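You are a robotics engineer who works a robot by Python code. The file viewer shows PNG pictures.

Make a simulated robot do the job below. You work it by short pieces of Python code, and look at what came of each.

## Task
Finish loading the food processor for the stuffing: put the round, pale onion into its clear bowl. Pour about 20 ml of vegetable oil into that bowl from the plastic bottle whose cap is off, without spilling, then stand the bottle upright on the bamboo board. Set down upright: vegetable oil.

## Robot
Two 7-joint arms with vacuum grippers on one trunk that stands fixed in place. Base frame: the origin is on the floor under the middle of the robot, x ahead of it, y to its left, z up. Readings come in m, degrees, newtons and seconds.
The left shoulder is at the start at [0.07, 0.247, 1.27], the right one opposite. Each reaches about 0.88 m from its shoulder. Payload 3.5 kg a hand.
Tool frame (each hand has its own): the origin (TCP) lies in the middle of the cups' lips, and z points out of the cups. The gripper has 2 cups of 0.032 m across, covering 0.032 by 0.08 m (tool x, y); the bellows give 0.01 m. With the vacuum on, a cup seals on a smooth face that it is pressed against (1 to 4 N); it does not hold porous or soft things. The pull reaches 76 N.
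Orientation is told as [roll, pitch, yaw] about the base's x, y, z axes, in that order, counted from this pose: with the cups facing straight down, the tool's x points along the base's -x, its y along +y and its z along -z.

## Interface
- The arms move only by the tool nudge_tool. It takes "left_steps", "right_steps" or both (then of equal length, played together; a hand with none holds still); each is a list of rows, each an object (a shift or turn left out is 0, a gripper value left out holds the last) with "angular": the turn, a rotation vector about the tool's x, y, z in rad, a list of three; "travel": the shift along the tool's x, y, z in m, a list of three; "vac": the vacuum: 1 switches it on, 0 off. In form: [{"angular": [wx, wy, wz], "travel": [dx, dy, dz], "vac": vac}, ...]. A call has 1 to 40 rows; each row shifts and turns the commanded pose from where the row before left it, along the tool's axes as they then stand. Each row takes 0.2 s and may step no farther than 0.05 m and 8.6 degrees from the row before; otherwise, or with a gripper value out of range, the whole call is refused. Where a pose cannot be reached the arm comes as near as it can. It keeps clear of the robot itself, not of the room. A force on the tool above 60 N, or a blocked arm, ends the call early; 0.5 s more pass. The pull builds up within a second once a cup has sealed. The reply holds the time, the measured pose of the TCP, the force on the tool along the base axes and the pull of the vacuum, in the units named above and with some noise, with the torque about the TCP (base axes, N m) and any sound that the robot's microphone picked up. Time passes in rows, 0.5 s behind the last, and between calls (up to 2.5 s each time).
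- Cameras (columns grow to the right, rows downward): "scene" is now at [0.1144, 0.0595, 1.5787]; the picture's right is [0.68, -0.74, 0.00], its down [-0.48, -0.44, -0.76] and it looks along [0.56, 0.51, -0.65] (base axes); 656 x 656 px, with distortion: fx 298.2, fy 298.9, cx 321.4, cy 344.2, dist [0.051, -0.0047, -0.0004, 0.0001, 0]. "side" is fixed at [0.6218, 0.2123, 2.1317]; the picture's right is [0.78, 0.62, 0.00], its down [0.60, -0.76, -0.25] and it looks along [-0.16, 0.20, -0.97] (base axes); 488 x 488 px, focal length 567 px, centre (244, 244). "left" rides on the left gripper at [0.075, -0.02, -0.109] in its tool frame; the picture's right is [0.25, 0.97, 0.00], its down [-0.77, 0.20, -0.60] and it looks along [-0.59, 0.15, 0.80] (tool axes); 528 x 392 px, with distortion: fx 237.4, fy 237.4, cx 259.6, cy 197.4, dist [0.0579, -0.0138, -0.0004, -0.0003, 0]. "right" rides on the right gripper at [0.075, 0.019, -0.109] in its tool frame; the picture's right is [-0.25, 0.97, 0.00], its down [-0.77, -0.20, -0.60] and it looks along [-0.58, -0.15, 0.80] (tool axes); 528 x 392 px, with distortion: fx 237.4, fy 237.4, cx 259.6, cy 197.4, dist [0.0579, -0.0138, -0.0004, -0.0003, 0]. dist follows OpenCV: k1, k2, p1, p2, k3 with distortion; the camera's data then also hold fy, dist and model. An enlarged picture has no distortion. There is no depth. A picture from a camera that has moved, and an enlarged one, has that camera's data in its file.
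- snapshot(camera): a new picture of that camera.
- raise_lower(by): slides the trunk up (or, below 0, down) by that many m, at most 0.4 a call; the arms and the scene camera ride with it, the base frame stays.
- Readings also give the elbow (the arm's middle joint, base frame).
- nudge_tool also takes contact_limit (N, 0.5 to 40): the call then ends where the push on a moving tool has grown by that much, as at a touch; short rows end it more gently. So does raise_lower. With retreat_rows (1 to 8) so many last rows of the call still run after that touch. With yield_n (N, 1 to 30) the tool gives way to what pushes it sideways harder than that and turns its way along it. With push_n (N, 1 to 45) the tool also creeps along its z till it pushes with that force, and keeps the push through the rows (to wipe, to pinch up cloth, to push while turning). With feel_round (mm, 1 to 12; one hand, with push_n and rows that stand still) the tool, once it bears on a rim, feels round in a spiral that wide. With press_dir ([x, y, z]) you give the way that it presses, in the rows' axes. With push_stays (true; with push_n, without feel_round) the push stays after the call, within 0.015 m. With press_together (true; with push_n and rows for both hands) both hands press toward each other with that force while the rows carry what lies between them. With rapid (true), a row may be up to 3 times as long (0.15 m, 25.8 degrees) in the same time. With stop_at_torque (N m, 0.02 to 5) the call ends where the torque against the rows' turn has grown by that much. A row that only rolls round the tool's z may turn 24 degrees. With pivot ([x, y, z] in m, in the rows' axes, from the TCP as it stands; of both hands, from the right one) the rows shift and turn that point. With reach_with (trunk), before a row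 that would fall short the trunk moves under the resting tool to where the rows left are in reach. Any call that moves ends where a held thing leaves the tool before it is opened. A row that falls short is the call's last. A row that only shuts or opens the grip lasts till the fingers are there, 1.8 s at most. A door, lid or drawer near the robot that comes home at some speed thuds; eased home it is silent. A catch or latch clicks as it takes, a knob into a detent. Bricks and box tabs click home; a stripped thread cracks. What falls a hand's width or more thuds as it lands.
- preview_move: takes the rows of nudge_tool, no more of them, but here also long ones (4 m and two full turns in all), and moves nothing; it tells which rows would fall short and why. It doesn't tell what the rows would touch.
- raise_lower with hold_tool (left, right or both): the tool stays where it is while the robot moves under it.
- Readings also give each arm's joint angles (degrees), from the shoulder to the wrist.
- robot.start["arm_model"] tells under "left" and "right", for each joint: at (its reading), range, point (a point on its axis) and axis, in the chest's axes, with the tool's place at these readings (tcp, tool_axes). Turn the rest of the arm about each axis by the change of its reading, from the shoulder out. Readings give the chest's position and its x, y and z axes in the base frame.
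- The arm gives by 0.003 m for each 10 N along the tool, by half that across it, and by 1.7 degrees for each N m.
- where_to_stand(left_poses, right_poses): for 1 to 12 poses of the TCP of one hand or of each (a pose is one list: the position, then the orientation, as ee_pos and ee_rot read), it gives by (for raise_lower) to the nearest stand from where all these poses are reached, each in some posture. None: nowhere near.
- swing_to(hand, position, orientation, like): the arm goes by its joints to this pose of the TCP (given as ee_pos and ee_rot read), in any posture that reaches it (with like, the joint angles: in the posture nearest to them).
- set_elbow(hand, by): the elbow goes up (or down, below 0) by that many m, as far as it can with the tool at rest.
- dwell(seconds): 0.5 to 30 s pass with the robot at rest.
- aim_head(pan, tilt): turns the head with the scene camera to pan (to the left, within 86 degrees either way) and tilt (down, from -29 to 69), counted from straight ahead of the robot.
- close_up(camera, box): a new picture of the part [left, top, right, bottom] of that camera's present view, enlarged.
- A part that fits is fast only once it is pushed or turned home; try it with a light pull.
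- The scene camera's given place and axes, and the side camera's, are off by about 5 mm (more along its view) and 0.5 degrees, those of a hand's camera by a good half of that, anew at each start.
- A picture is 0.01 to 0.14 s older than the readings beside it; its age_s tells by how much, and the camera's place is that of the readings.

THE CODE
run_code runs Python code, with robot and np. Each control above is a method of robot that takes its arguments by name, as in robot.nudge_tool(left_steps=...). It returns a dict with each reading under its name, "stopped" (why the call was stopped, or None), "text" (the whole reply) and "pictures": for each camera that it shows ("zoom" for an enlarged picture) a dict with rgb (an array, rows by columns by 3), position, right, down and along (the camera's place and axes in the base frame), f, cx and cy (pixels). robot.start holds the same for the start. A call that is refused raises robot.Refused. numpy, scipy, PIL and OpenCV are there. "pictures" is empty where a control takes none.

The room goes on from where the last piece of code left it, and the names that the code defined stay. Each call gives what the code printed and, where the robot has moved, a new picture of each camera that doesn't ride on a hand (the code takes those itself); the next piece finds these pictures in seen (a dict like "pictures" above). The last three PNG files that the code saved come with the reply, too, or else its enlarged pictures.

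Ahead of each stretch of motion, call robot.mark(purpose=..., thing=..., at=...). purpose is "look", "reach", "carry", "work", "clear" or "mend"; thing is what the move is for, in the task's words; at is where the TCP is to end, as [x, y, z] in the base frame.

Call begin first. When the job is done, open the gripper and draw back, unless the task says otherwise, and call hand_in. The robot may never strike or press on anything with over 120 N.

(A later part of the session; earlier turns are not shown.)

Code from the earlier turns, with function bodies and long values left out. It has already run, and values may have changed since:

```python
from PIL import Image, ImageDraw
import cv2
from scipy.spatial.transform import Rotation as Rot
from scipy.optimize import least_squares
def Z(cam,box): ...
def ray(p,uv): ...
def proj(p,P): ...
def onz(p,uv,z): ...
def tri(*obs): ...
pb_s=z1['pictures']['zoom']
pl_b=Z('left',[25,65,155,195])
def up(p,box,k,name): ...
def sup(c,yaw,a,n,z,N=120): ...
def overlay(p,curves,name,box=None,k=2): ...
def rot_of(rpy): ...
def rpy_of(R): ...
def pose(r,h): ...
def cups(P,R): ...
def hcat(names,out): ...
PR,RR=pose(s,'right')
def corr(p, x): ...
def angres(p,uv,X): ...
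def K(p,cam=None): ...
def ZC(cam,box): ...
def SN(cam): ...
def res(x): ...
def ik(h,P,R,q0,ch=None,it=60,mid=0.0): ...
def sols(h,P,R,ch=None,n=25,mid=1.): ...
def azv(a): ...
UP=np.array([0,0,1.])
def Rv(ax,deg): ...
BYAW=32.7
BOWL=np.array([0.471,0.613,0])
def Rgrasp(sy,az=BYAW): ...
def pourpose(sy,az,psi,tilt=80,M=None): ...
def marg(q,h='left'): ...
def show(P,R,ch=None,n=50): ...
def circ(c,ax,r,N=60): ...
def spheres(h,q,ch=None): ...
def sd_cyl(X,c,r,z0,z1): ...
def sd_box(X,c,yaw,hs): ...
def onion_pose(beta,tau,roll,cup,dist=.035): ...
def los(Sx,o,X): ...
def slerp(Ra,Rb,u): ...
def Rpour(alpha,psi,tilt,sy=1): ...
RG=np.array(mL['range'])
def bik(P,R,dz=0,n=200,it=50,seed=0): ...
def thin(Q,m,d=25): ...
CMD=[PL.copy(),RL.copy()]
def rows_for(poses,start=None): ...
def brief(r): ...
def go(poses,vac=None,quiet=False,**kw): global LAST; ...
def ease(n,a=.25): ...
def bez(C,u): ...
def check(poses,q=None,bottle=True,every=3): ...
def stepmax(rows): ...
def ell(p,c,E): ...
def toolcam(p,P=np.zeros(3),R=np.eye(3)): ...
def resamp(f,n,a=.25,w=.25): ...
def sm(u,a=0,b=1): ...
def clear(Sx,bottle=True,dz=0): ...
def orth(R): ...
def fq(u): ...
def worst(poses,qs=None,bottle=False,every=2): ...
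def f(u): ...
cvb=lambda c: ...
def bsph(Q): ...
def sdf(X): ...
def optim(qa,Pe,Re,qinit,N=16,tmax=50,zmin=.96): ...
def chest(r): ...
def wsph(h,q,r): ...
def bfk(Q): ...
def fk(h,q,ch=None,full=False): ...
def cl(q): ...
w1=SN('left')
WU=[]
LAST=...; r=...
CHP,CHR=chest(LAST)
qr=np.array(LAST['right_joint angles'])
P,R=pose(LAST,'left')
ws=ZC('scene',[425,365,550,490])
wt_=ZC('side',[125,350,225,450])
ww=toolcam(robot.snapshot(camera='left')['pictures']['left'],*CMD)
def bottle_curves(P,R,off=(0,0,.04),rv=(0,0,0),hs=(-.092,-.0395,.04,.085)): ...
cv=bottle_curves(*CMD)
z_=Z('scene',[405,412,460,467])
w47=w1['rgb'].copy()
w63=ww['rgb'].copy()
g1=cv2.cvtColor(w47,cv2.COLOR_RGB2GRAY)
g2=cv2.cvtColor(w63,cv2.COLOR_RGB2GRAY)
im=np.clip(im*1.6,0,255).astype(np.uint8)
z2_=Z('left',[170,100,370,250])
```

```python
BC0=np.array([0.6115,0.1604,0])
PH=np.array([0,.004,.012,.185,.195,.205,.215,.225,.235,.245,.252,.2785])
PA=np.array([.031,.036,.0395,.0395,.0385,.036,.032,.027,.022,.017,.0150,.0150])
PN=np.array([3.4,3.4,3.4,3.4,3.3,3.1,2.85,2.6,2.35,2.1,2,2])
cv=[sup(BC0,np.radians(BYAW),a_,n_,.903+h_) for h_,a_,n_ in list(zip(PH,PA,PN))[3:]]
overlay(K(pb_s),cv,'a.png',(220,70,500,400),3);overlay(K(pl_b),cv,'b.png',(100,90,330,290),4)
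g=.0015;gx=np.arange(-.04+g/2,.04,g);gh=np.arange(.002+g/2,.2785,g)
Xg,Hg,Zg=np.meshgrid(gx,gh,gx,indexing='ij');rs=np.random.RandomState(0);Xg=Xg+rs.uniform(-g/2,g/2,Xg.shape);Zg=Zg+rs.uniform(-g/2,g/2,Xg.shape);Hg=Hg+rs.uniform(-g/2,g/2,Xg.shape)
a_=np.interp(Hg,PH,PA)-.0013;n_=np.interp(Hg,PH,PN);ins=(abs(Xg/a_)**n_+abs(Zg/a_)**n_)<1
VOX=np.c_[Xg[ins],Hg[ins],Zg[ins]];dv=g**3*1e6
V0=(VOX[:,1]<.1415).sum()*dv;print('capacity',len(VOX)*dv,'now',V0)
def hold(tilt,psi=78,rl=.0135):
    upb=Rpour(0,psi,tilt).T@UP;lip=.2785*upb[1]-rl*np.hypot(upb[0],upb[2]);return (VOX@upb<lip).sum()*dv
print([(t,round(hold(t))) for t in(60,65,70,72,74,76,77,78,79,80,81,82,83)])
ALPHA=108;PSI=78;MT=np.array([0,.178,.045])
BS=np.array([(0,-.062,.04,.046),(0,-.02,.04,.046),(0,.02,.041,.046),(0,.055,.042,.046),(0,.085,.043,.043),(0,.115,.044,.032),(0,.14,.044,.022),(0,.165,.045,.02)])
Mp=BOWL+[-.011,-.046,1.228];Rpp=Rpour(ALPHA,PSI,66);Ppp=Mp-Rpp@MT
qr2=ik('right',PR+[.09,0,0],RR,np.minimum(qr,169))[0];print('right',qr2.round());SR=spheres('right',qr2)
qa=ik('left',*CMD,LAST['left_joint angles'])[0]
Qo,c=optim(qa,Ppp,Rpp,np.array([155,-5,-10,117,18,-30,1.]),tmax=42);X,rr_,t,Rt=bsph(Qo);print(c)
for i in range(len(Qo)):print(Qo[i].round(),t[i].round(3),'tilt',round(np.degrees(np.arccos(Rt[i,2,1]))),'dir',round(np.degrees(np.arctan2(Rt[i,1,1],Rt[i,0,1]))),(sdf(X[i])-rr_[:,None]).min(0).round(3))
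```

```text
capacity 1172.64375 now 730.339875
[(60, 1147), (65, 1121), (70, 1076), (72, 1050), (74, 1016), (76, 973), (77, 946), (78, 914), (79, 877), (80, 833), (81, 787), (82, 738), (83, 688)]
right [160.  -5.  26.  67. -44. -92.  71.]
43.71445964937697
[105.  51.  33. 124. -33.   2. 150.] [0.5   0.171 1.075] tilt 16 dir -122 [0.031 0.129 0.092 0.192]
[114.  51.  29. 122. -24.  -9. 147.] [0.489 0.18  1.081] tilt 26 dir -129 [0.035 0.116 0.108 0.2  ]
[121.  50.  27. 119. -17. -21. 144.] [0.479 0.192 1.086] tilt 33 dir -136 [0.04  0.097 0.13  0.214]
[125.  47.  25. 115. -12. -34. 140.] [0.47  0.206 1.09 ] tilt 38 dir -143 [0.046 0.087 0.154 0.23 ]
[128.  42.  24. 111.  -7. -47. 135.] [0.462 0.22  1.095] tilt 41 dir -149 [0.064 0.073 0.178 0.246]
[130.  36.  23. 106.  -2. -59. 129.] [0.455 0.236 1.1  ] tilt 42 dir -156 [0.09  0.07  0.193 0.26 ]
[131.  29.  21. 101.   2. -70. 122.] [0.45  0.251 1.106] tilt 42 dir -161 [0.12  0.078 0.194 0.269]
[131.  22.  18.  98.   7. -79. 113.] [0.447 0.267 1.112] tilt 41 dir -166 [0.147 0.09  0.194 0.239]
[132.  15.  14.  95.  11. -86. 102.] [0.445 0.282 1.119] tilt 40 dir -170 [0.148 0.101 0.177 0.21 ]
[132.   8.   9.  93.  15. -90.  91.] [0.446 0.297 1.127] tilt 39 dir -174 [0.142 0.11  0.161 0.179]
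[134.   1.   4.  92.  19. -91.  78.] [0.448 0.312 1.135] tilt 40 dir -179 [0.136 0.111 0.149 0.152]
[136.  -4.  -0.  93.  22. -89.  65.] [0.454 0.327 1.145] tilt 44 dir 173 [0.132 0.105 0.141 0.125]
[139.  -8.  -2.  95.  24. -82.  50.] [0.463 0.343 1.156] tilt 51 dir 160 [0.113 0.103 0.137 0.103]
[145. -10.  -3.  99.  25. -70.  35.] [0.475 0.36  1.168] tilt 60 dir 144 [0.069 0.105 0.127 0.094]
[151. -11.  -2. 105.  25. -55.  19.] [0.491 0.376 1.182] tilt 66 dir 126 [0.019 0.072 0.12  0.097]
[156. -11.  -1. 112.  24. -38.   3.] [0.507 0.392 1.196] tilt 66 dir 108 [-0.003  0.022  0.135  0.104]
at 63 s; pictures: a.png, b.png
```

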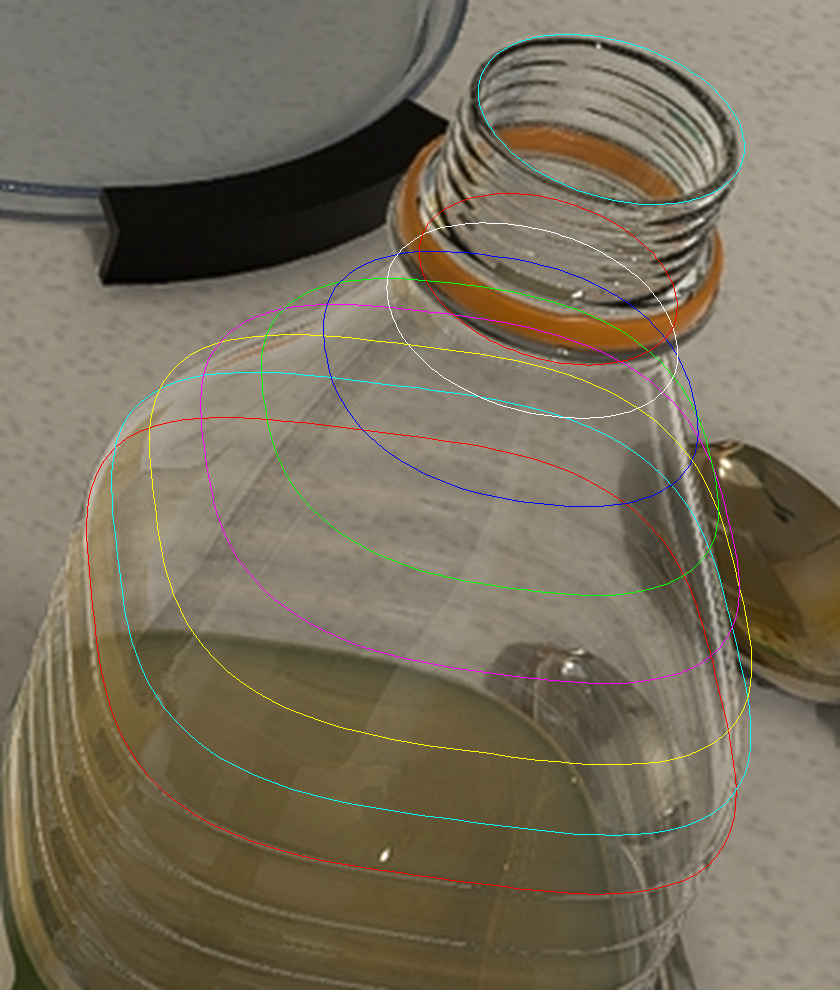

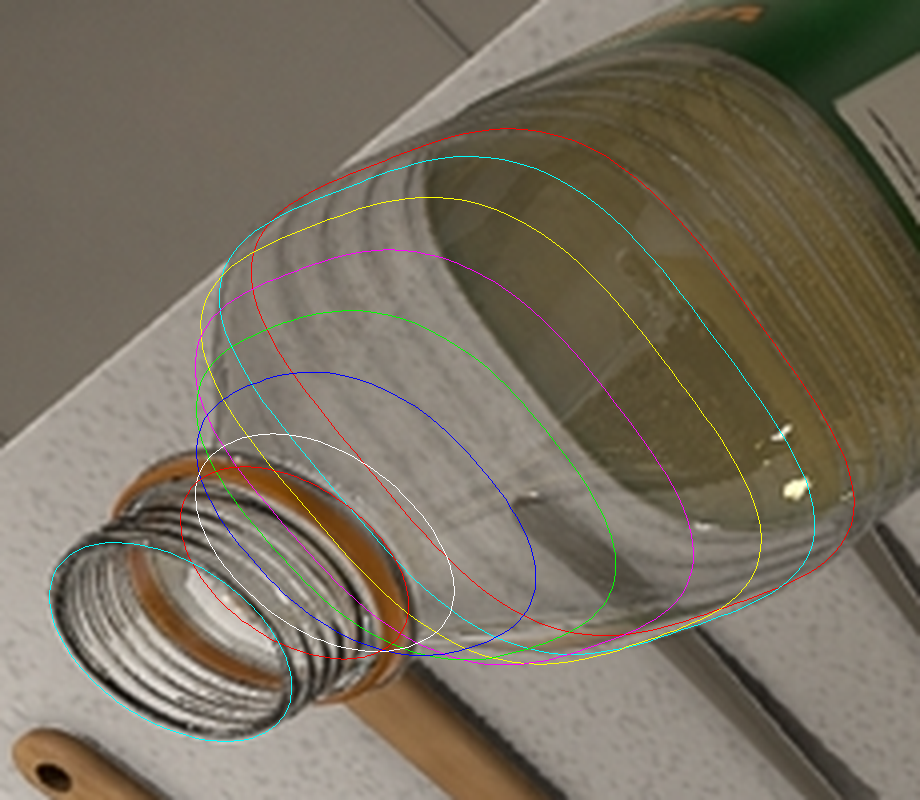

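```python
PA=np.array([.031,.036,.0395,.0395,.038,.0345,.030,.0255,.0208,.0165,.0145,.0150])
BP=np.vstack([sup([0,0],0,np.interp(h_,PH,PA),np.interp(h_,PH,PN),h_,25)[:,[0,2,1]] for h_ in np.linspace(0,.2785,40)]+[sup([0,0],0,.02,2,.259,25)[:,[0,2,1]]])
def bclear(P,R,sag=2.5):
    X=P+(([0,0,.04]+(BP-[0,.1005,0])@Rv([1,0,0],sag).T))@R.T
    return np.round([sd_cyl(X,BOWL,.098,.92,1.165).min(),sd_box(X,BOWL+azv(-45)*.14+UP*1.11,-45,np.array([.045,.021,.05])).min(),X[:,2].min()-.922],3)
import inspect
Mp=BOWL+[-.011,-.046,1.232];Rpp=Rpour(ALPHA,PSI,66);Ppp=Mp-Rpp@MT
def optim(qa,Pe,Re,qinit,tl,N=16,zlow=None,dmin=None):
    U=np.linspace(0,1,N+1)[1:];Q0=qa+(qinit-qa)*U[:,None];tl=tl(U)
    zl=np.full(N,.95) if zlow is None else zlow(U);dm=(.035-.035*sm(U,.85,1)) if dmin is None else dmin(U)
    def res(x):
        Q=x.reshape(N,7);X,rr_,t,Rt=bsph(Q);Qa=np.r_[[qa],Q];ta=np.r_[bfk(qa[None])[0],t]
        tilt=np.degrees(np.arccos(np.clip(Rt[:,2,1],-1,1)))
        d=(sdf(X.reshape(-1,3)).reshape(N,-1,4)-rr_[None,:,None]).min(1)
        low=(t+Rt@[0,-.1,.04])[:,2]-.046*np.sin(np.radians(tilt))
        mg=np.minimum(Q-RG[:,0],RG[:,1]-Q)
        return np.r_[np.diff(Qa,axis=0).ravel()/15,np.diff(Qa,2,axis=0).ravel()/4,np.diff(ta,axis=0).ravel()*50,np.diff(ta,2,axis=0).ravel()*150,np.maximum(0,16-mg).ravel()/2,np.maximum(0,tilt-tl)/1.5,np.maximum(0,dm[:,None]-d).ravel()*300,np.maximum(0,zl-low)*300,(t[-1]-Pe)*3000,Rot.from_matrix(Rt[-1]@Re.T).as_rotvec()*500]
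    r=least_squares(res,Q0.ravel(),max_nfev=80);return r.x.reshape(N,7),r.cost
Qo,c=optim(qa,Ppp,Rpp,np.array([155,-5,-10,117,18,-30,1.]),lambda U:np.interp(U,[0,.25,.75,1],[10,44,46,66]))
from scipy.interpolate import CubicSpline
def qpath(qa,Qo,n,end,a=.15):
    cs=CubicSpline(np.linspace(0,1,len(Qo)+1),np.r_[[qa],Qo])
    def f(u):
        P,R=fk('left',cs(u));return P,orth(R)
    p=resamp(f,n,a,.25);p[-1]=end;return p
carry=qpath(qa,Qo,40,(Ppp,Rpp));print(stepmax(rows_for(carry)))
q=qa
for i,(P,R) in enumerate(carry):
    q,e=ik('left',P,R,q)
    if i%2:X,rr_,_,_=bsph(q[None]);print(i,q.round(),round(e,3),round(marg(q)),'tilt',round(np.degrees(np.arccos(R[2,1]))),'mouth',(P+R@MT).round(3),bclear(P,R),(sdf(X[0,:13])-rr_[:13,None]).min(0).round(3))
print(robot.preview_move(left_steps=rows_for(carry))['text'])
for tl_,zz in((66,1.232),(72,1.222),(76,1.216),(80,1.212),(84,1.212)):
    R=Rpour(ALPHA,PSI,tl_);P=np.r_[Mp[:2],zz]-R@MT;q,e=ik('left',P,R,q);print(tl_,q.round(),bclear(P,R),los(spheres('left',q),CHP+CHR@[.114,.058,.308],Mp-UP*.07))
```

```text
(np.float64(0.014352763952126387), np.float64(6.505820477897512))
1 [ 95.  51.  39. 123. -42.   8. 152.] 0.0 20 tilt 6 mouth [0.527 0.111 1.243] [0.334 0.291 0.04 ] [0.025 0.138 0.089 0.356]
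3 [ 99.  52.  37. 124. -37.   6. 151.] 0.0 20 tilt 11 mouth [0.511 0.099 1.241] [0.326 0.285 0.039] [0.03  0.135 0.089 0.352]
5 [107.  53.  33. 124. -29.  -1. 148.] 0.0 20 tilt 19 mouth [0.48  0.085 1.234] [0.313 0.272 0.039] [0.033 0.128 0.095 0.346]
7 [115.  53.  30. 123. -21. -10. 145.] 0.0 21 tilt 28 mouth [0.442 0.078 1.223] [0.299 0.26  0.04 ] [0.035 0.116 0.111 0.341]
9 [121.  51.  27. 120. -15. -21. 141.] 0.0 24 tilt 35 mouth [0.403 0.084 1.21 ] [0.285 0.25  0.042] [0.041 0.1   0.132 0.334]
11 [126.  47.  25. 117. -10. -33. 136.] 0.0 27 tilt 40 mouth [0.368 0.1   1.199] [0.269 0.241 0.044] [0.048 0.093 0.15  0.319]
13 [129.  42.  23. 113.  -6. -44. 132.] 0.0 31 tilt 43 mouth [0.338 0.125 1.192] [0.254 0.231 0.047] [0.064 0.079 0.171 0.303]
15 [131.  36.  21. 109.  -3. -56. 126.] 0.0 35 tilt 45 mouth [0.314 0.155 1.189] [0.238 0.219 0.05 ] [0.088 0.075 0.187 0.291]
17 [132.  28.  18. 105.  -1. -66. 120.] 0.0 38 tilt 45 mouth [0.296 0.19  1.192] [0.222 0.207 0.053] [0.117 0.081 0.187 0.268]
19 [133.  19.  13. 101.   0. -75. 112.] 0.0 37 tilt 44 mouth [0.285 0.228 1.2  ] [0.204 0.193 0.059] [0.145 0.094 0.189 0.233]
21 [134.   8.   6.  98.  -0. -83. 103.] 0.0 31 tilt 42 mouth [0.281 0.269 1.213] [0.182 0.175 0.068] [0.144 0.109 0.193 0.191]
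23 [136.  -3.  -4.  97.  -3. -85.  92.] 0.0 20 tilt 43 mouth [0.28  0.316 1.224] [0.159 0.152 0.083] [0.135 0.119 0.201 0.132]
25 [138. -12. -12.  98.  -8. -82.  80.] 0.0 11 tilt 47 mouth [0.285 0.366 1.226] [0.14  0.135 0.098] [0.133 0.112 0.213 0.085]
27 [140. -20. -18. 100. -12. -77.  69.] 0.0 3 tilt 51 mouth [0.298 0.413 1.225] [0.113 0.125 0.111] [0.136 0.111 0.227 0.056]
29 [143. -22. -15. 102.   2. -70.  48.] 0.0 1 tilt 55 mouth [0.322 0.457 1.225] [0.078 0.118 0.124] [0.142 0.113 0.238 0.052]
31 [147. -22. -12. 105.   9. -63.  33.] 0.0 1 tilt 58 mouth [0.354 0.497 1.226] [0.044 0.105 0.137] [0.149 0.117 0.245 0.056]
33 [150. -22. -12. 108.  10. -54.  22.] 0.0 1 tilt 62 mouth [0.394 0.53  1.227] [0.017 0.07  0.15 ] [0.155 0.124 0.252 0.064]
35 [153. -22. -12. 110.   8. -47.  15.] 0.0 1 tilt 64 mouth [0.43  0.553 1.23 ] [0.006 0.043 0.162] [0.153 0.13  0.257 0.071]
37 [155. -22. -13. 112.   6. -42.  10.] 0.0 1 tilt 66 mouth [0.452 0.564 1.231] [0.005 0.028 0.169] [0.152 0.134 0.26  0.076]
39 [155. -21. -13. 112.   6. -40.   9.] 0.0 2 tilt 66 mouth [0.46  0.567 1.232] [0.004 0.024 0.171] [0.152 0.135 0.261 0.078]
every row is in reach
66 [155. -21. -13. 112.   6. -40.   9.] [0.004 0.024 0.171] -0.033
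72 [158. -17. -13. 113.   3. -40.   9.] [0.005 0.025 0.187] -0.027
76 [160. -15. -13. 113.   1. -40.   9.] [0.005 0.026 0.198] -0.019
80 [162. -12. -13. 112.  -0. -41.   9.] [0.007 0.028 0.211] -0.007
84 [164.  -9. -13. 112.  -2. -42.   9.] [0.012 0.032 0.229] 0.006
at 63 s; pictures: scene, side
```

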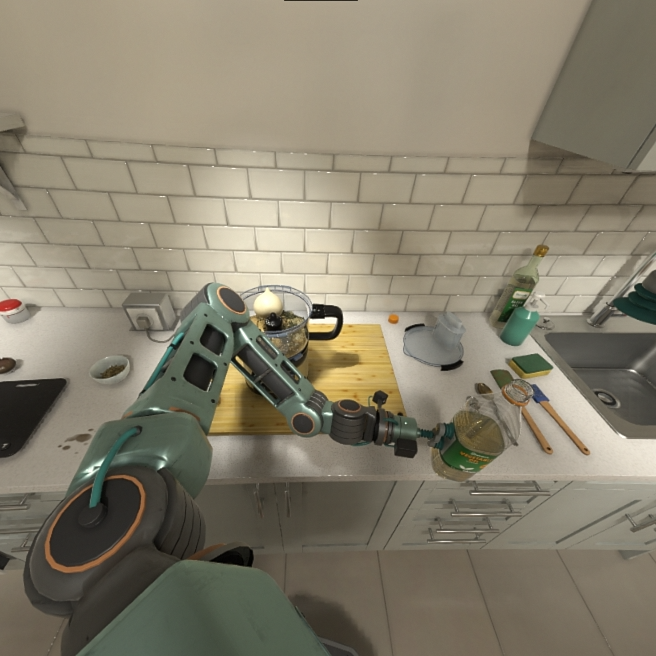

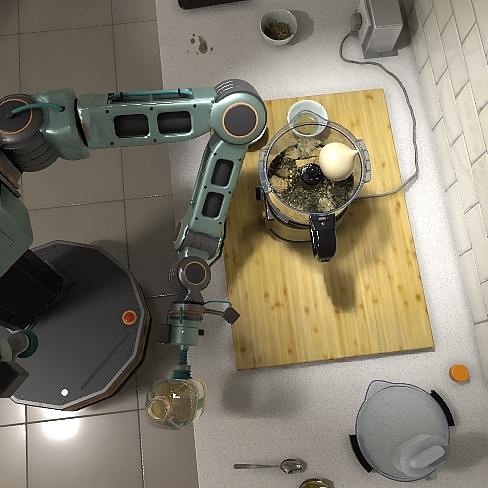

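```python
def nullv(Q):
    t,Rt,Pj,A=bfk(Q);J=np.concatenate([np.cross(A,t[:,None]-Pj),.3*A],2)
    n=np.stack([(-1)**i*np.linalg.det(np.delete(J,i,1)) for i in range(7)],1);return n/np.linalg.norm(n,axis=1)[:,None]
def optim(qa,Pe,Re,Q0,tl,zlow=None,dmin=None,mg0=15):
    N=len(Q0);U=np.linspace(0,1,N+1)[1:];tl=tl(U)
    zl=np.full(N,.955) if zlow is None else zlow(U);dm=(.035+.02*sm(U,.1,.4)-.035*sm(U,.85,1)) if dmin is None else dmin(U)
    def res(x):
        Q=x.reshape(N,7);X,rr_,t,Rt=bsph(Q);Qa=np.r_[[qa],Q];ta=np.r_[bfk(qa[None])[0],t]
        tilt=np.degrees(np.arccos(np.clip(Rt[:,2,1],-1,1)))
        d=(sdf(X.reshape(-1,3)).reshape(N,-1,4)-rr_[None,:,None]).min(1)
        low=(t+Rt@[0,-.1,.04])[:,2]-.046*np.sin(np.radians(tilt))
        mg=np.minimum(Q-RG[:,0],RG[:,1]-Q);nh=(nullv((Qa[1:]+Qa[:-1])/2)*np.diff(Qa,axis=0)).sum(1)
        return np.r_[nh*2,np.diff(Qa,axis=0).ravel()/15,np.diff(Qa,2,axis=0).ravel()/4,np.diff(ta,axis=0).ravel()*50,np.diff(ta,2,axis=0).ravel()*150,np.maximum(0,mg0-mg).ravel()/2,np.maximum(0,tilt-tl)/1.5,np.maximum(0,dm[:,None]-d).ravel()*300,np.maximum(0,zl-low)*300,(t[-1]-Pe)*3000,Rot.from_matrix(Rt[-1]@Re.T).as_rotvec()*500]
    r=least_squares(res,Q0.ravel(),max_nfev=100);return r.x.reshape(N,7),r.cost
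ALPHA=117;PSI=82
Mp=BOWL+[-.017,-.043,1.262];Rpp=Rpour(ALPHA,PSI,66);Ppp=Mp-Rpp@MT
Qc,c=optim(qa,Ppp,Rpp,Qo,lambda U:np.interp(U,[0,.25,.75,1],[10,48,54,66]))
carry=qpath(qa,Qc,40,(Ppp,Rpp));print(c,stepmax(rows_for(carry)))
def audit(path,q,every=2):
    for i,(P,R) in enumerate(path):
        q,e=ik('left',P,R,q)
        if i%every==every-1:X,rr_,_,_=bsph(q[None]);print(i,q.round(),round(e,3),round(marg(q)),'tilt',round(np.degrees(np.arccos(min(1,R[2,1])))),P.round(3),'mouth',(P+R@MT).round(2),bclear(P,R),(sdf(X[0,:13])-rr_[:13,None]).min(0).round(3))
    return q
q=audit(carry,qa)
print(robot.preview_move(left_steps=rows_for(carry))['text'])
for tl_,zz in((66,1.26),(72,1.24),(76,1.23),(80,1.224),(84,1.222)):
    R=Rpour(ALPHA,PSI,tl_);P=np.r_[Mp[:2],zz]-R@MT;q,e=ik('left',P,R,q);print(tl_,q.round(),bclear(P,R),los(spheres('left',q),CHP+CHR@[.114,.058,.308],Mp-UP*.1))
```

```text
46.7063601755465 (np.float64(0.019134985988906505), np.float64(6.56617724996724))
1 [ 95.  52.  39. 124. -41.   8. 153.] 0.0 19 tilt 5 [0.509 0.168 1.071] mouth [0.53 0.12 1.25] [0.33  0.288 0.044] [0.028 0.137 0.088 0.355]
3 [101.  56.  36. 126. -36.   4. 153.] 0.0 18 tilt 8 [0.497 0.184 1.082] mouth [0.51 0.12 1.25] [0.31  0.271 0.051] [0.034 0.125 0.089 0.348]
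5 [112.  62.  31. 129. -25.  -3. 152.] 0.0 15 tilt 14 [0.478 0.21  1.098] mouth [0.48 0.13 1.26] [0.278 0.242 0.064] [0.042 0.109 0.106 0.34 ]
7 [126.  68.  26. 130. -12. -12. 149.] 0.0 14 tilt 22 [0.457 0.234 1.114] mouth [0.44 0.14 1.27] [0.247 0.218 0.076] [0.042 0.099 0.123 0.335]
9 [137.  71.  23. 130.  -0. -21. 143.] 0.0 14 tilt 30 [0.437 0.253 1.124] mouth [0.39 0.14 1.26] [0.222 0.201 0.084] [0.046 0.098 0.139 0.333]
11 [147.  71.  20. 130.  10. -29. 137.] 0.0 14 tilt 38 [0.418 0.271 1.131] mouth [0.35 0.15 1.25] [0.202 0.192 0.091] [0.05  0.107 0.158 0.33 ]
13 [153.  67.  18. 128.  18. -38. 129.] 0.0 16 tilt 45 [0.4   0.288 1.135] mouth [0.3  0.17 1.24] [0.182 0.187 0.096] [0.056 0.114 0.178 0.313]
15 [155.  61.  17. 126.  23. -47. 121.] 0.0 15 tilt 49 [0.384 0.305 1.139] mouth [0.27 0.2  1.23] [0.165 0.185 0.1  ] [0.067 0.116 0.178 0.297]
17 [155.  53.  16. 123.  28. -55. 111.] 0.0 15 tilt 51 [0.372 0.321 1.142] mouth [0.24 0.23 1.22] [0.15  0.184 0.103] [0.08  0.119 0.178 0.282]
19 [154.  43.  15. 120.  31. -63. 100.] 0.0 16 tilt 52 [0.366 0.336 1.146] mouth [0.22 0.26 1.22] [0.137 0.178 0.107] [0.096 0.125 0.182 0.268]
21 [152.  30.  13. 117.  34. -68.  88.] 0.0 18 tilt 53 [0.367 0.349 1.151] mouth [0.21 0.3  1.22] [0.126 0.167 0.113] [0.098 0.134 0.189 0.243]
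23 [151.  17.   9. 114.  36. -72.  74.] 0.0 19 tilt 54 [0.377 0.36  1.16 ] mouth [0.21 0.34 1.23] [0.115 0.151 0.122] [0.099 0.145 0.199 0.199]
25 [150.   6.   5. 110.  37. -73.  61.] 0.0 20 tilt 55 [0.395 0.37  1.17 ] mouth [0.22 0.38 1.23] [0.108 0.132 0.134] [0.105 0.137 0.214 0.163]
27 [150.  -2.   2. 108.  35. -71.  49.] 0.0 20 tilt 58 [0.418 0.378 1.182] mouth [0.25 0.42 1.24] [0.101 0.113 0.147] [0.115 0.131 0.231 0.136]
29 [151.  -7.  -1. 105.  33. -69.  38.] 0.0 16 tilt 60 [0.443 0.385 1.194] mouth [0.28 0.46 1.24] [0.08  0.098 0.16 ] [0.128 0.128 0.246 0.117]
31 [151. -10.  -4. 103.  30. -65.  29.] 0.0 13 tilt 63 [0.469 0.391 1.205] mouth [0.32 0.5  1.25] [0.05  0.087 0.174] [0.141 0.127 0.26  0.106]
33 [152. -12.  -6. 101.  27. -62.  19.] 0.0 11 tilt 65 [0.494 0.397 1.216] mouth [0.37 0.53 1.25] [0.027 0.071 0.186] [0.154 0.13  0.273 0.099]
35 [152. -13.  -8. 100.  24. -58.  12.] 0.0 10 tilt 66 [0.514 0.402 1.224] mouth [0.42 0.55 1.26] [0.022 0.048 0.196] [0.16  0.135 0.283 0.095]
37 [152. -13.  -9. 100.  22. -56.   7.] 0.0 10 tilt 66 [0.526 0.405 1.229] mouth [0.44 0.57 1.26] [0.024 0.036 0.201] [0.163 0.138 0.289 0.094]
39 [152. -13.  -9.  99.  22. -55.   6.] 0.0 10 tilt 66 [0.53  0.406 1.23 ] mouth [0.45 0.57 1.26] [0.025 0.033 0.202] [0.164 0.138 0.291 0.093]
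every row is in reach
66 [152. -13.  -9. 100.  22. -54.   6.] [0.023 0.032 0.2  ] -0.04
72 [154.  -9.  -7. 101.  20. -53.   8.] [0.015 0.028 0.206] -0.025
76 [156.  -6.  -6. 101.  18. -52.   8.] [0.013 0.026 0.213] -0.012
80 [158.  -3.  -6. 102.  17. -51.   9.] [0.014 0.026 0.225] 0.001
84 [160.  -0.  -5. 102.  15. -51.   9.] [0.018 0.03  0.241] 0.015
at 63 s; pictures: scene, side
```

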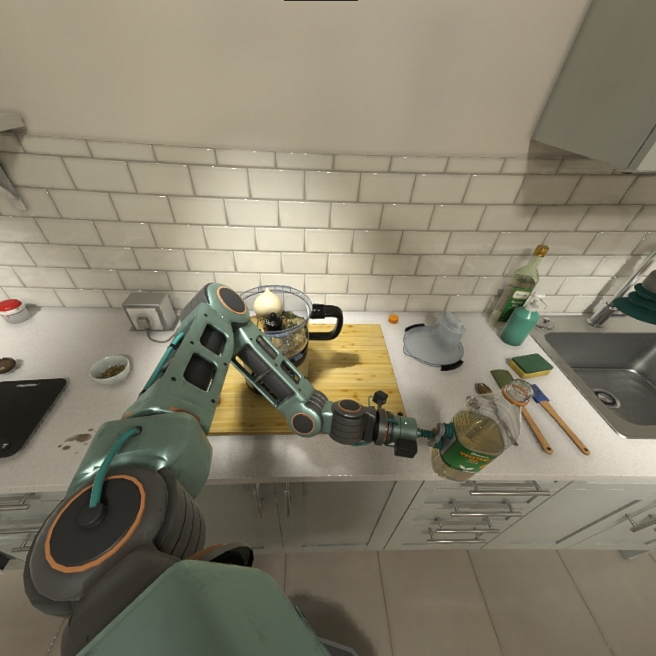

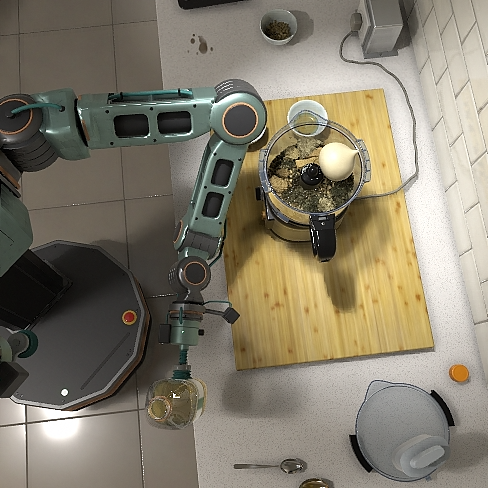

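```python
_sdf=sdf
def sdf(X):
    return _sdf(X)
def optim(qa,Pe,Re,Q0,tl,zlow=None,dmin=None,mg0=10,wn=2):
    N=len(Q0);U=np.linspace(0,1,N+1)[1:];tl=tl(U)
    zl=np.full(N,.955) if zlow is None else zlow(U);dm=(.035+.02*sm(U,.1,.4)-.035*sm(U,.85,1)) if dmin is None else dmin(U)
    def res(x):
        Q=x.reshape(N,7);X,rr_,t,Rt=bsph(Q);Qa=np.r_[[qa],Q];ta=np.r_[bfk(qa[None])[0],t]
        tilt=np.degrees(np.arccos(np.clip(Rt[:,2,1],-1,1)))
        d=(sdf(X.reshape(-1,3)).reshape(N,-1,4)-rr_[None,:,None]).min(1)
        low=(t+Rt@[0,-.1,.04])[:,2]-.046*np.sin(np.radians(tilt))
        mg=np.minimum(Q-RG[:,0],RG[:,1]-Q);nh=(nullv((Qa[1:]+Qa[:-1])/2)*np.diff(Qa,axis=0)).sum(1)
        return np.r_[np.maximum(0,.31-X[:,-1,0])*200,nh*wn,np.diff(Qa,axis=0).ravel()/15,np.diff(Qa,2,axis=0).ravel()/4,np.diff(ta,axis=0).ravel()*60,np.diff(ta,2,axis=0).ravel()*150,np.maximum(0,mg0-mg).ravel()/2,np.maximum(0,tilt-tl)/1.5,np.maximum(0,dm[:,None]-d).ravel()*300,np.maximum(0,zl-low)*300,(t[-1]-Pe)*3000,Rot.from_matrix(Rt[-1]@Re.T).as_rotvec()*500]
    r=least_squares(res,Q0.ravel(),max_nfev=100);return r.x.reshape(N,7),r.cost
Mp=BOWL+[-.017,-.043,1.258];Rpp=Rpour(ALPHA,PSI,68);Ppp=Mp-Rpp@MT
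Qc,c=optim(qa,Ppp,Rpp,Qo,lambda U:np.interp(U,[0,.25,.75,1],[10,50,57,68]))
carry=qpath(qa,Qc,40,(Ppp,Rpp));print(c,stepmax(rows_for(carry)))
q=audit(carry,qa)
print(robot.preview_move(left_steps=rows_for(carry))['text'])
```

```text
41.90708291941067 (np.float64(0.017815030429155963), np.float64(6.389744660640674))
1 [ 95.  52.  39. 124. -41.   9. 153.] 0.0 19 tilt 5 [0.509 0.169 1.071] mouth [0.53 0.12 1.25] [0.329 0.286 0.043] [0.028 0.137 0.089 0.355]
3 [101.  56.  36. 127. -35.   8. 153.] 0.0 17 tilt 9 [0.5   0.187 1.081] mouth [0.52 0.12 1.25] [0.305 0.265 0.05 ] [0.037 0.125 0.095 0.348]
5 [112.  62.  31. 131. -25.   6. 151.] 0.0 13 tilt 17 [0.485 0.213 1.097] mouth [0.49 0.13 1.26] [0.269 0.231 0.061] [0.049 0.111 0.114 0.34 ]
7 [125.  67.  27. 133. -12.  -1. 146.] 0.0 11 tilt 26 [0.472 0.237 1.109] mouth [0.46 0.13 1.26] [0.235 0.2   0.071] [0.053 0.1   0.133 0.335]
9 [135.  69.  25. 131.  -1.  -9. 141.] 0.0 13 tilt 36 [0.463 0.255 1.118] mouth [0.42 0.13 1.25] [0.212 0.178 0.08 ] [0.051 0.093 0.143 0.333]
11 [142.  68.  23. 128.   8. -19. 136.] 0.0 16 tilt 44 [0.457 0.271 1.123] mouth [0.39 0.14 1.23] [0.193 0.163 0.087] [0.054 0.095 0.159 0.33 ]
13 [146.  63.  22. 124.  14. -30. 130.] 0.0 20 tilt 50 [0.452 0.287 1.128] mouth [0.36 0.15 1.22] [0.173 0.15  0.092] [0.055 0.1   0.171 0.314]
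15 [147.  56.  22. 119.  18. -42. 124.] 0.0 23 tilt 54 [0.449 0.303 1.133] mouth [0.34 0.18 1.21] [0.155 0.139 0.097] [0.066 0.096 0.169 0.301]
17 [147.  47.  21. 113.  22. -54. 116.] 0.0 23 tilt 55 [0.448 0.319 1.138] mouth [0.32 0.21 1.21] [0.139 0.128 0.101] [0.083 0.096 0.172 0.29 ]
19 [146.  36.  18. 106.  25. -64. 107.] 0.0 24 tilt 56 [0.451 0.333 1.145] mouth [0.31 0.24 1.21] [0.126 0.114 0.108] [0.09  0.101 0.182 0.274]
21 [145.  24.  12. 101.  27. -73.  95.] 0.0 25 tilt 56 [0.457 0.347 1.154] mouth [0.3  0.28 1.22] [0.115 0.099 0.117] [0.09  0.103 0.197 0.239]
23 [144.  12.   5.  97.  26. -77.  83.] 0.0 26 tilt 58 [0.466 0.358 1.164] mouth [0.3  0.31 1.22] [0.11  0.084 0.129] [0.098 0.098 0.215 0.202]
25 [145.   3.  -1.  95.  22. -78.  71.] 0.0 25 tilt 60 [0.474 0.368 1.175] mouth [0.3  0.36 1.23] [0.108 0.073 0.142] [0.11  0.099 0.233 0.167]
27 [145.  -4.  -6.  95.  19. -77.  61.] 0.0 19 tilt 62 [0.484 0.375 1.186] mouth [0.31 0.4  1.23] [0.094 0.07  0.155] [0.123 0.103 0.25  0.129]
29 [146.  -9. -10.  96.  15. -73.  50.] 0.0 14 tilt 64 [0.493 0.382 1.197] mouth [0.33 0.45 1.23] [0.069 0.07  0.167] [0.136 0.11  0.261 0.105]
31 [148. -13. -13.  97.  11. -69.  40.] 0.0 10 tilt 66 [0.504 0.389 1.207] mouth [0.35 0.49 1.24] [0.043 0.068 0.179] [0.149 0.118 0.272 0.09 ]
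33 [149. -16. -16.  98.   7. -64.  30.] 0.0 7 tilt 67 [0.514 0.396 1.218] mouth [0.39 0.53 1.25] [0.025 0.058 0.191] [0.159 0.128 0.281 0.082]
35 [151. -18. -18.  99.   4. -59.  22.] 0.0 5 tilt 68 [0.524 0.401 1.226] mouth [0.42 0.55 1.25] [0.022 0.044 0.2  ] [0.162 0.136 0.288 0.08 ]
37 [151. -19. -19. 100.   3. -56.  17.] 0.0 4 tilt 68 [0.529 0.404 1.231] mouth [0.45 0.57 1.26] [0.024 0.036 0.205] [0.164 0.139 0.292 0.08 ]
39 [152. -19. -19. 100.   2. -55.  15.] 0.0 4 tilt 68 [0.531 0.405 1.233] mouth [0.45 0.57 1.26] [0.025 0.034 0.207] [0.165 0.14  0.293 0.08 ]
every row is in reach
at 63 s; pictures: scene, side
```

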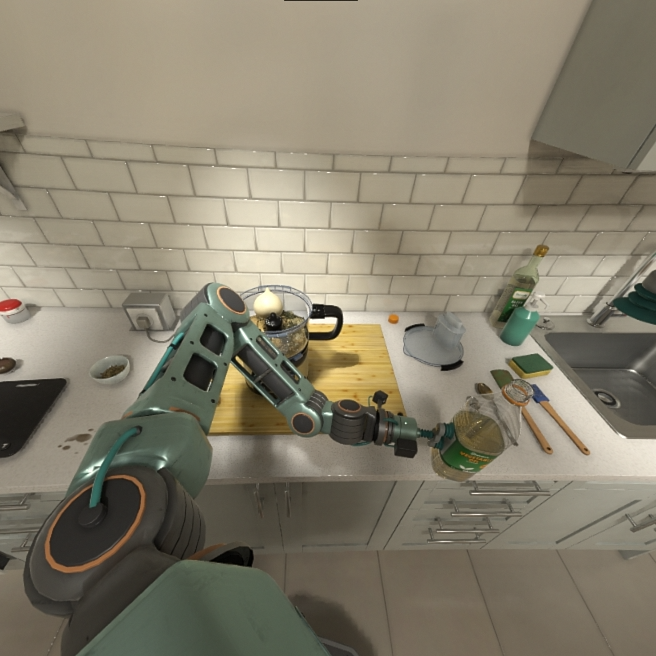

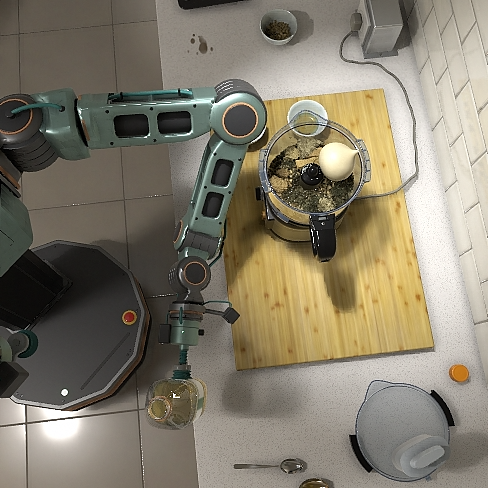

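```python
robot.mark(purpose='mend',thing='right arm at its shoulder limit',at=(PR+[.09,0,0]).round(3).tolist())
u=np.diff(np.r_[0,ease(7,.4)])
r=robot.nudge_tool(right_steps=[{'travel':(RR.T@np.array([.09*k,0,0])).tolist()} for k in u]);LAST=r;print(r['text'])
w=robot.snapshot(camera='left')['pictures']['left'];w65=w['rgb']
g1=cv2.cvtColor(w63,cv2.COLOR_RGB2GRAY);g2=cv2.cvtColor(w65,cv2.COLOR_RGB2GRAY)
im=np.dstack([g1,g2,g2])[40:280,50:528];im=np.clip(im*1.6,0,255).astype(np.uint8);Image.fromarray(im).resize((478*2,240*2),Image.LANCZOS).save('b.png')
```

```text
time_s: 65.7
left_ee_pos: [0.5132, 0.1631, 1.0679]
left_ee_rot: [88.5, 3.9, -144.6]
left_contact_force: [-0.8, 0.4, -6.9]
left_wrist_torque: [0.23, 0.15, -0.04]
left_pull: 75.0
left_joint angles: [93.3, 50.2, 39.6, 122.4, -43.1, 9.0, 153.1]
left_elbow: [0.314, 0.5121, 1.2603]
right_ee_pos: [0.4701, 0.0708, 1.4612]
right_ee_rot: [-0.1, 0.2, -0.2]
right_contact_force: [-0.4, 0.6, 0.1]
right_wrist_torque: [-0.02, 0.02, 0.0]
right_pull: 0.1
right_joint angles: [162.2, -5.3, 27.2, 69.3, -31.6, -91.4, 59.2]
right_elbow: [0.205, -0.1983, 1.5993]
right joints allow a turn about the tool's z of: [170.0, -60.0]
trunk travel left (down, up): [-0.766, 0.074]
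chest position: [0.0001, 0.0686, 1.2754]
chest axes: [[1.0, 0.0, -0.0004], [0.0, 0.9985, -0.0539], [0.0004, 0.0539, 0.9985]]
head pan, tilt: [42.6, 40.6]
at 66 s; pictures: scene, side, b.png
```

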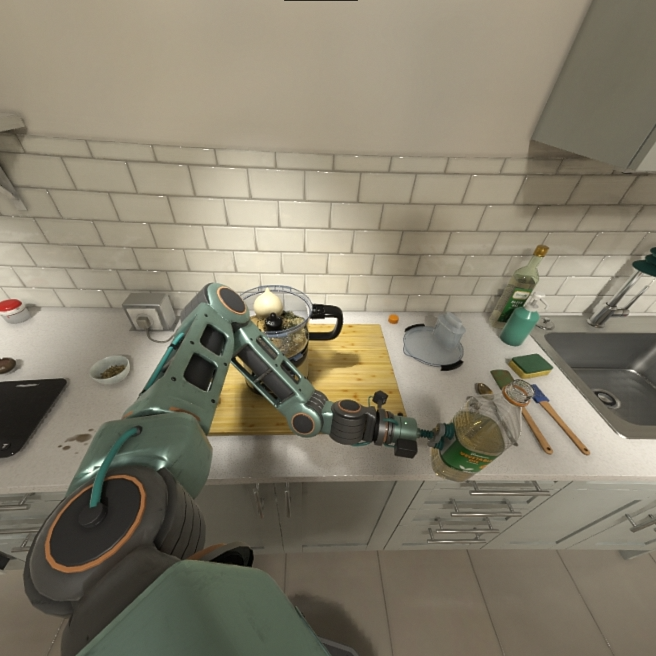

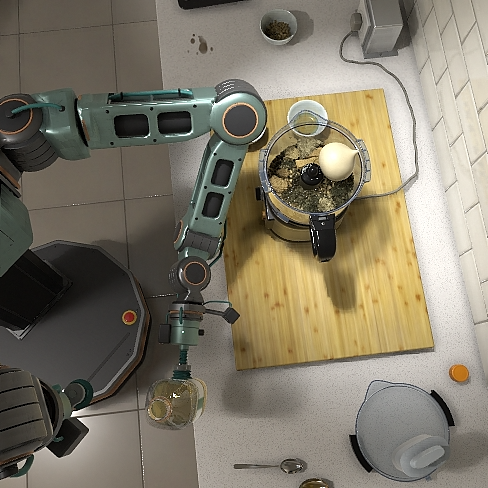

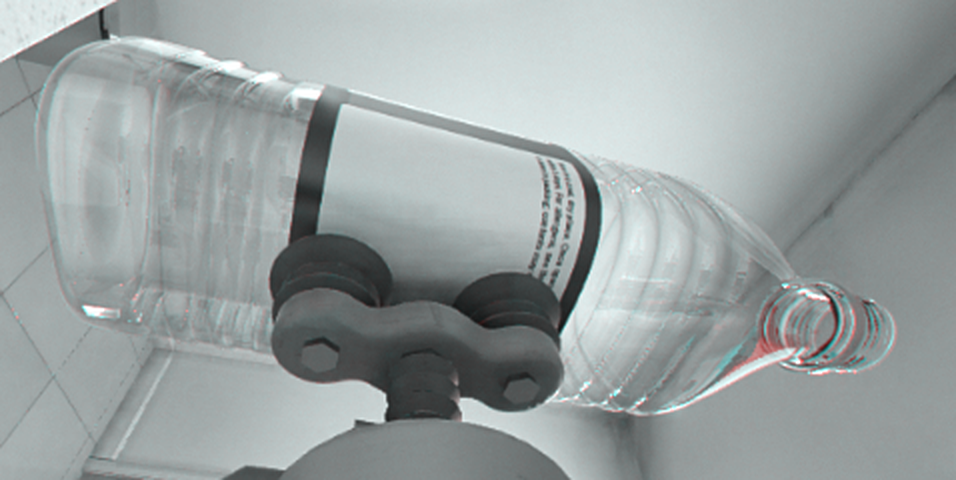

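```python
cs=CubicSpline(np.linspace(0,1,len(Qc)+1),np.r_[[qa],Qc])
def fc(u):
    P,R=fk('left',cs(u));return P,orth(R)
us=np.linspace(0,1,101);um=us[np.argmin([abs((fc(u)[0]+fc(u)[1]@MT)[1]-.385) for u in us])];print(um)
p1=resamp(lambda u:fc(u*um),34,.2,.25);print(stepmax(rows_for(p1)))
robot.mark(purpose='carry',thing='vegetable oil bottle',at=Ppp.round(3).tolist())
r=go(p1);print([l for l in r['text'].split('\n') if ':' not in l])
ww=toolcam(robot.snapshot(camera='left')['pictures']['left'],*CMD);overlay(ww,bottle_curves(*CMD,rv=(3,0,0)),'c.png',k=2)
ws=ZC('scene',[160,290,400,530]);overlay(ws,bottle_curves(*CMD,rv=(3,0,0)),'a.png',k=1)
```

```text
0.8300000000000001
(np.float64(0.015861297840840727), np.float64(5.6424580961048925))
t 73.4 stop None pos [0.4798, 0.3696, 1.1818] rot [29.0, -1.3, 86.8] F [0.0, 0.3, -6.8] T [0.01, -0.15, 0.02] pull 75.3 q [142.3, 5.2, -6.8, 91.9, 29.9, -76.5, 51.1] chest [0.0003, 0.0015, 1.2698]
  err mm [ 0.7 -2.1  1. ] deg [-0.04  0.12  0.27]
[]
at 73 s; pictures: scene, side, c.png, a.png
```

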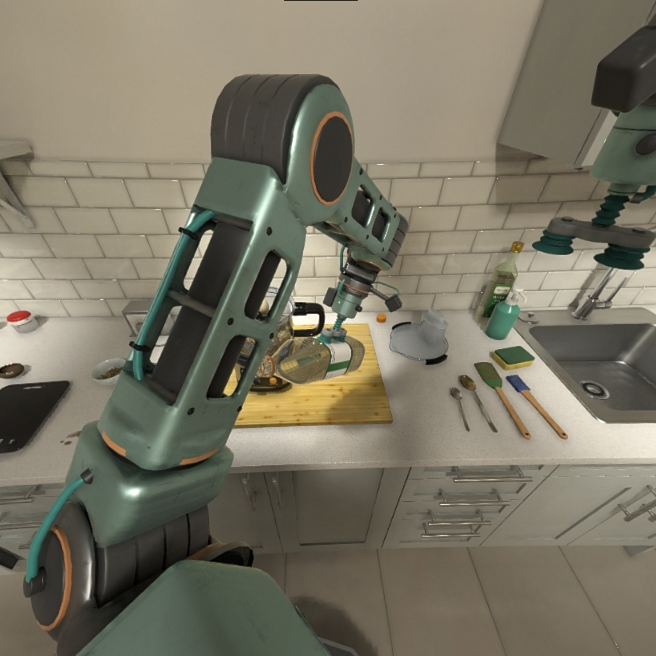

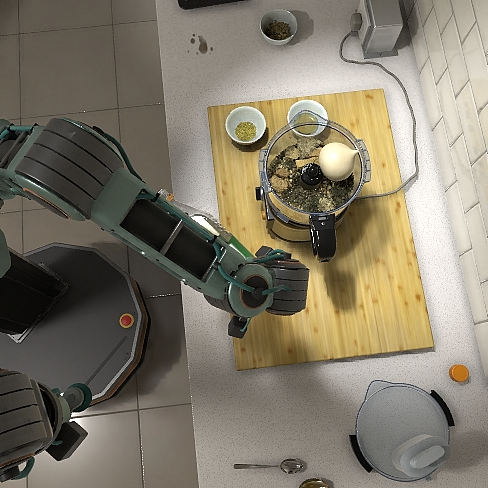

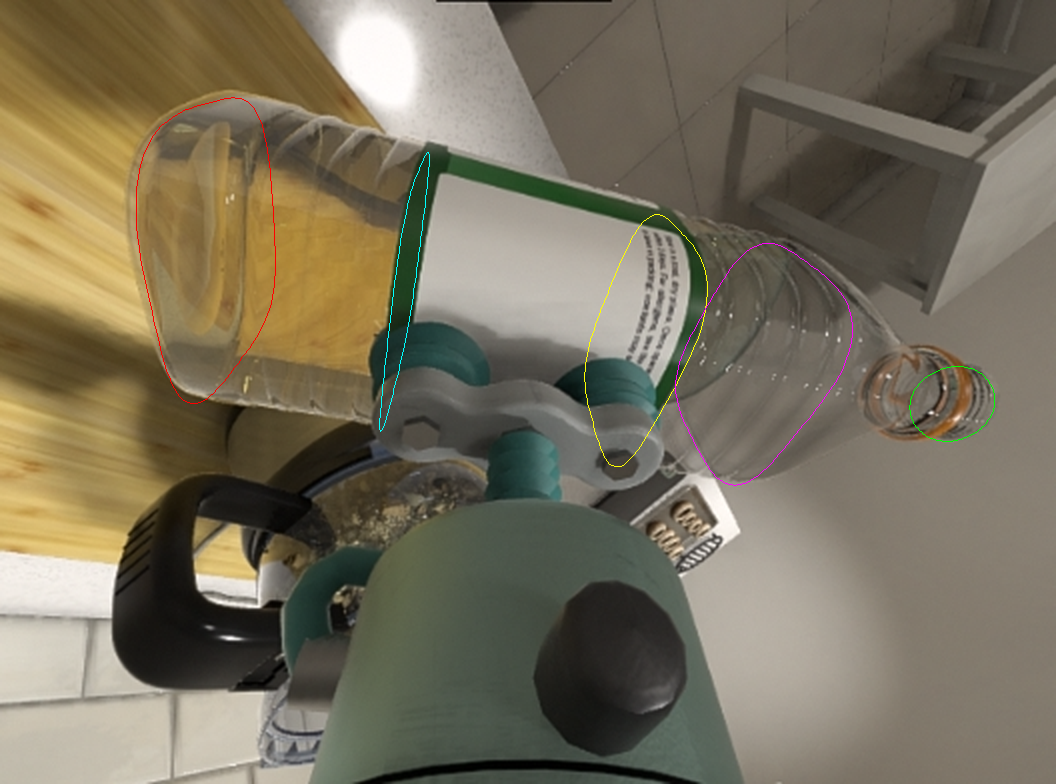

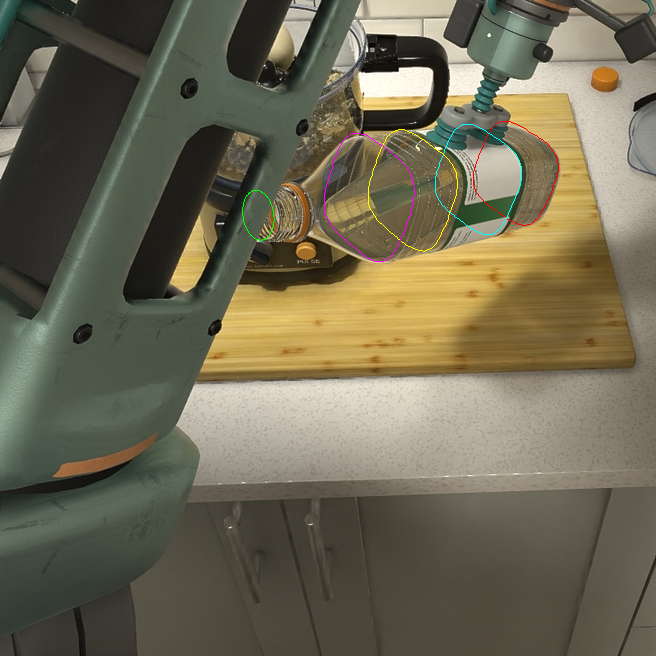

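```python
CHP,CHR=chest(LAST);SR=spheres('right',LAST['right_joint angles'])
def level(Rbw,V=None):
    upb=Rbw.T@UP;hv=VOX@upb;k=int((V or V0)/dv);return np.partition(hv,k)[k]
def liq_curve(Pb_,Rbw,V=None):
    upb=Rbw.T@UP;lv=level(Rbw,V);hs=np.linspace(.002,.2785,280);A1=[];A2=[]
    for h_ in hs:
        c=sup([0,0],0,np.interp(h_,PH,PA)-.0013,np.interp(h_,PH,PN),h_,181)[:,[0,2,1]];d=c@upb-lv
        for i in np.where(d[:-1]*d[1:]<0)[0]:(A1 if d[i]>0 else A2).append(c[i]+(c[i+1]-c[i])*d[i]/(d[i]-d[i+1]))
    return Pb_+np.array(A1+A2[::-1])@Rbw.T
def bpose(P,R,off,rv):
    Rb_=R@Rot.from_rotvec(np.radians(rv)).as_matrix();return P+R@off-Rb_@[0,.1005,0],Rb_
wz=toolcam(Z('left',[330,90,528,290]),*CMD);ws=ZC('scene',[250,310,370,410])
off=np.array([.001,-.002,.038]);rv=(3.5,0,0)
cv=[liq_curve(*bpose(*CMD,off,rv))]+bottle_curves(*CMD,off,rv,hs=(.04,))
overlay(wz,cv,'c.png',k=2);overlay(ws,cv,'a.png',k=1)
p2=resamp(lambda u:fc(um+u*(1-um)),18,.3,.25);p2[-1]=(Ppp,Rpp);print(stepmax(rows_for(p2)))
q=audit(p2,np.array(LAST['left_joint angles']))
for tl_,zz in((72,1.24),(76,1.23),(80,1.224),(84,1.222)):
    R=Rpour(ALPHA,PSI,tl_);P=np.r_[Mp[:2],zz]-R@MT;q,e=ik('left',P,R,q);print(tl_,q.round(),bclear(P,R),los(spheres('left',q),CHP+CHR@[.114,.058,.308],Mp-UP*.1))
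```

```text
(np.float64(0.06661475461231475), np.float64(5.042732781739416))
1 [144.   0.   0.  94.  32. -77.  57.] 0.0 23 tilt 61 [0.481 0.31  1.193] mouth [0.3  0.32 1.24] [0.16  0.125 0.161] [0.179 0.15  0.284 0.073]
3 [145.  -2.  -1.  94.  30. -76.  52.] 0.0 21 tilt 62 [0.485 0.313 1.198] mouth [0.31 0.34 1.24] [0.153 0.125 0.166] [0.185 0.153 0.291 0.063]
5 [146.  -6.  -4.  95.  28. -74.  45.] 0.0 17 tilt 63 [0.492 0.318 1.206] mouth [0.32 0.37 1.25] [0.135 0.126 0.175] [0.193 0.158 0.303 0.049]
7 [147.  -9.  -6.  96.  25. -70.  37.] 0.0 14 tilt 64 [0.5   0.323 1.215] mouth [0.34 0.41 1.25] [0.115 0.123 0.185] [0.203 0.165 0.31  0.037]
9 [149. -11.  -8.  97.  22. -67.  30.] 0.0 12 tilt 64 [0.508 0.328 1.224] mouth [0.37 0.44 1.26] [0.096 0.114 0.194] [0.212 0.172 0.317 0.03 ]
11 [150. -13. -10.  98.  19. -63.  22.] 0.0 10 tilt 65 [0.517 0.332 1.232] mouth [0.4  0.47 1.27] [0.084 0.102 0.203] [0.22  0.179 0.324 0.025]
13 [152. -14. -11.  99.  16. -58.  15.] 0.0 9 tilt 65 [0.525 0.337 1.239] mouth [0.43 0.49 1.27] [0.078 0.089 0.21 ] [0.223 0.186 0.329 0.024]
15 [153. -15. -12. 100.  14. -56.  11.] 0.0 8 tilt 65 [0.529 0.339 1.244] mouth [0.45 0.5  1.28] [0.077 0.081 0.215] [0.224 0.191 0.332 0.024]
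17 [150.  -8. -19.  99.  12. -51.   4.] 0.0 15 tilt 68 [0.531 0.405 1.233] mouth [0.45 0.57 1.26] [0.025 0.034 0.207] [0.165 0.14  0.293 0.057]
72 [152.  -5. -17. 100.  10. -50.   5.] [0.015 0.028 0.206] -0.03
76 [153.  -2. -17. 100.   9. -50.   5.] [0.013 0.026 0.213] -0.017
80 [155.   0. -16. 100.   8. -50.   5.] [0.014 0.026 0.225] -0.004
84 [157.   3. -16. 100.   6. -51.   6.] [0.018 0.03  0.241] 0.01
at 73 s; pictures: c.png, a.png
```

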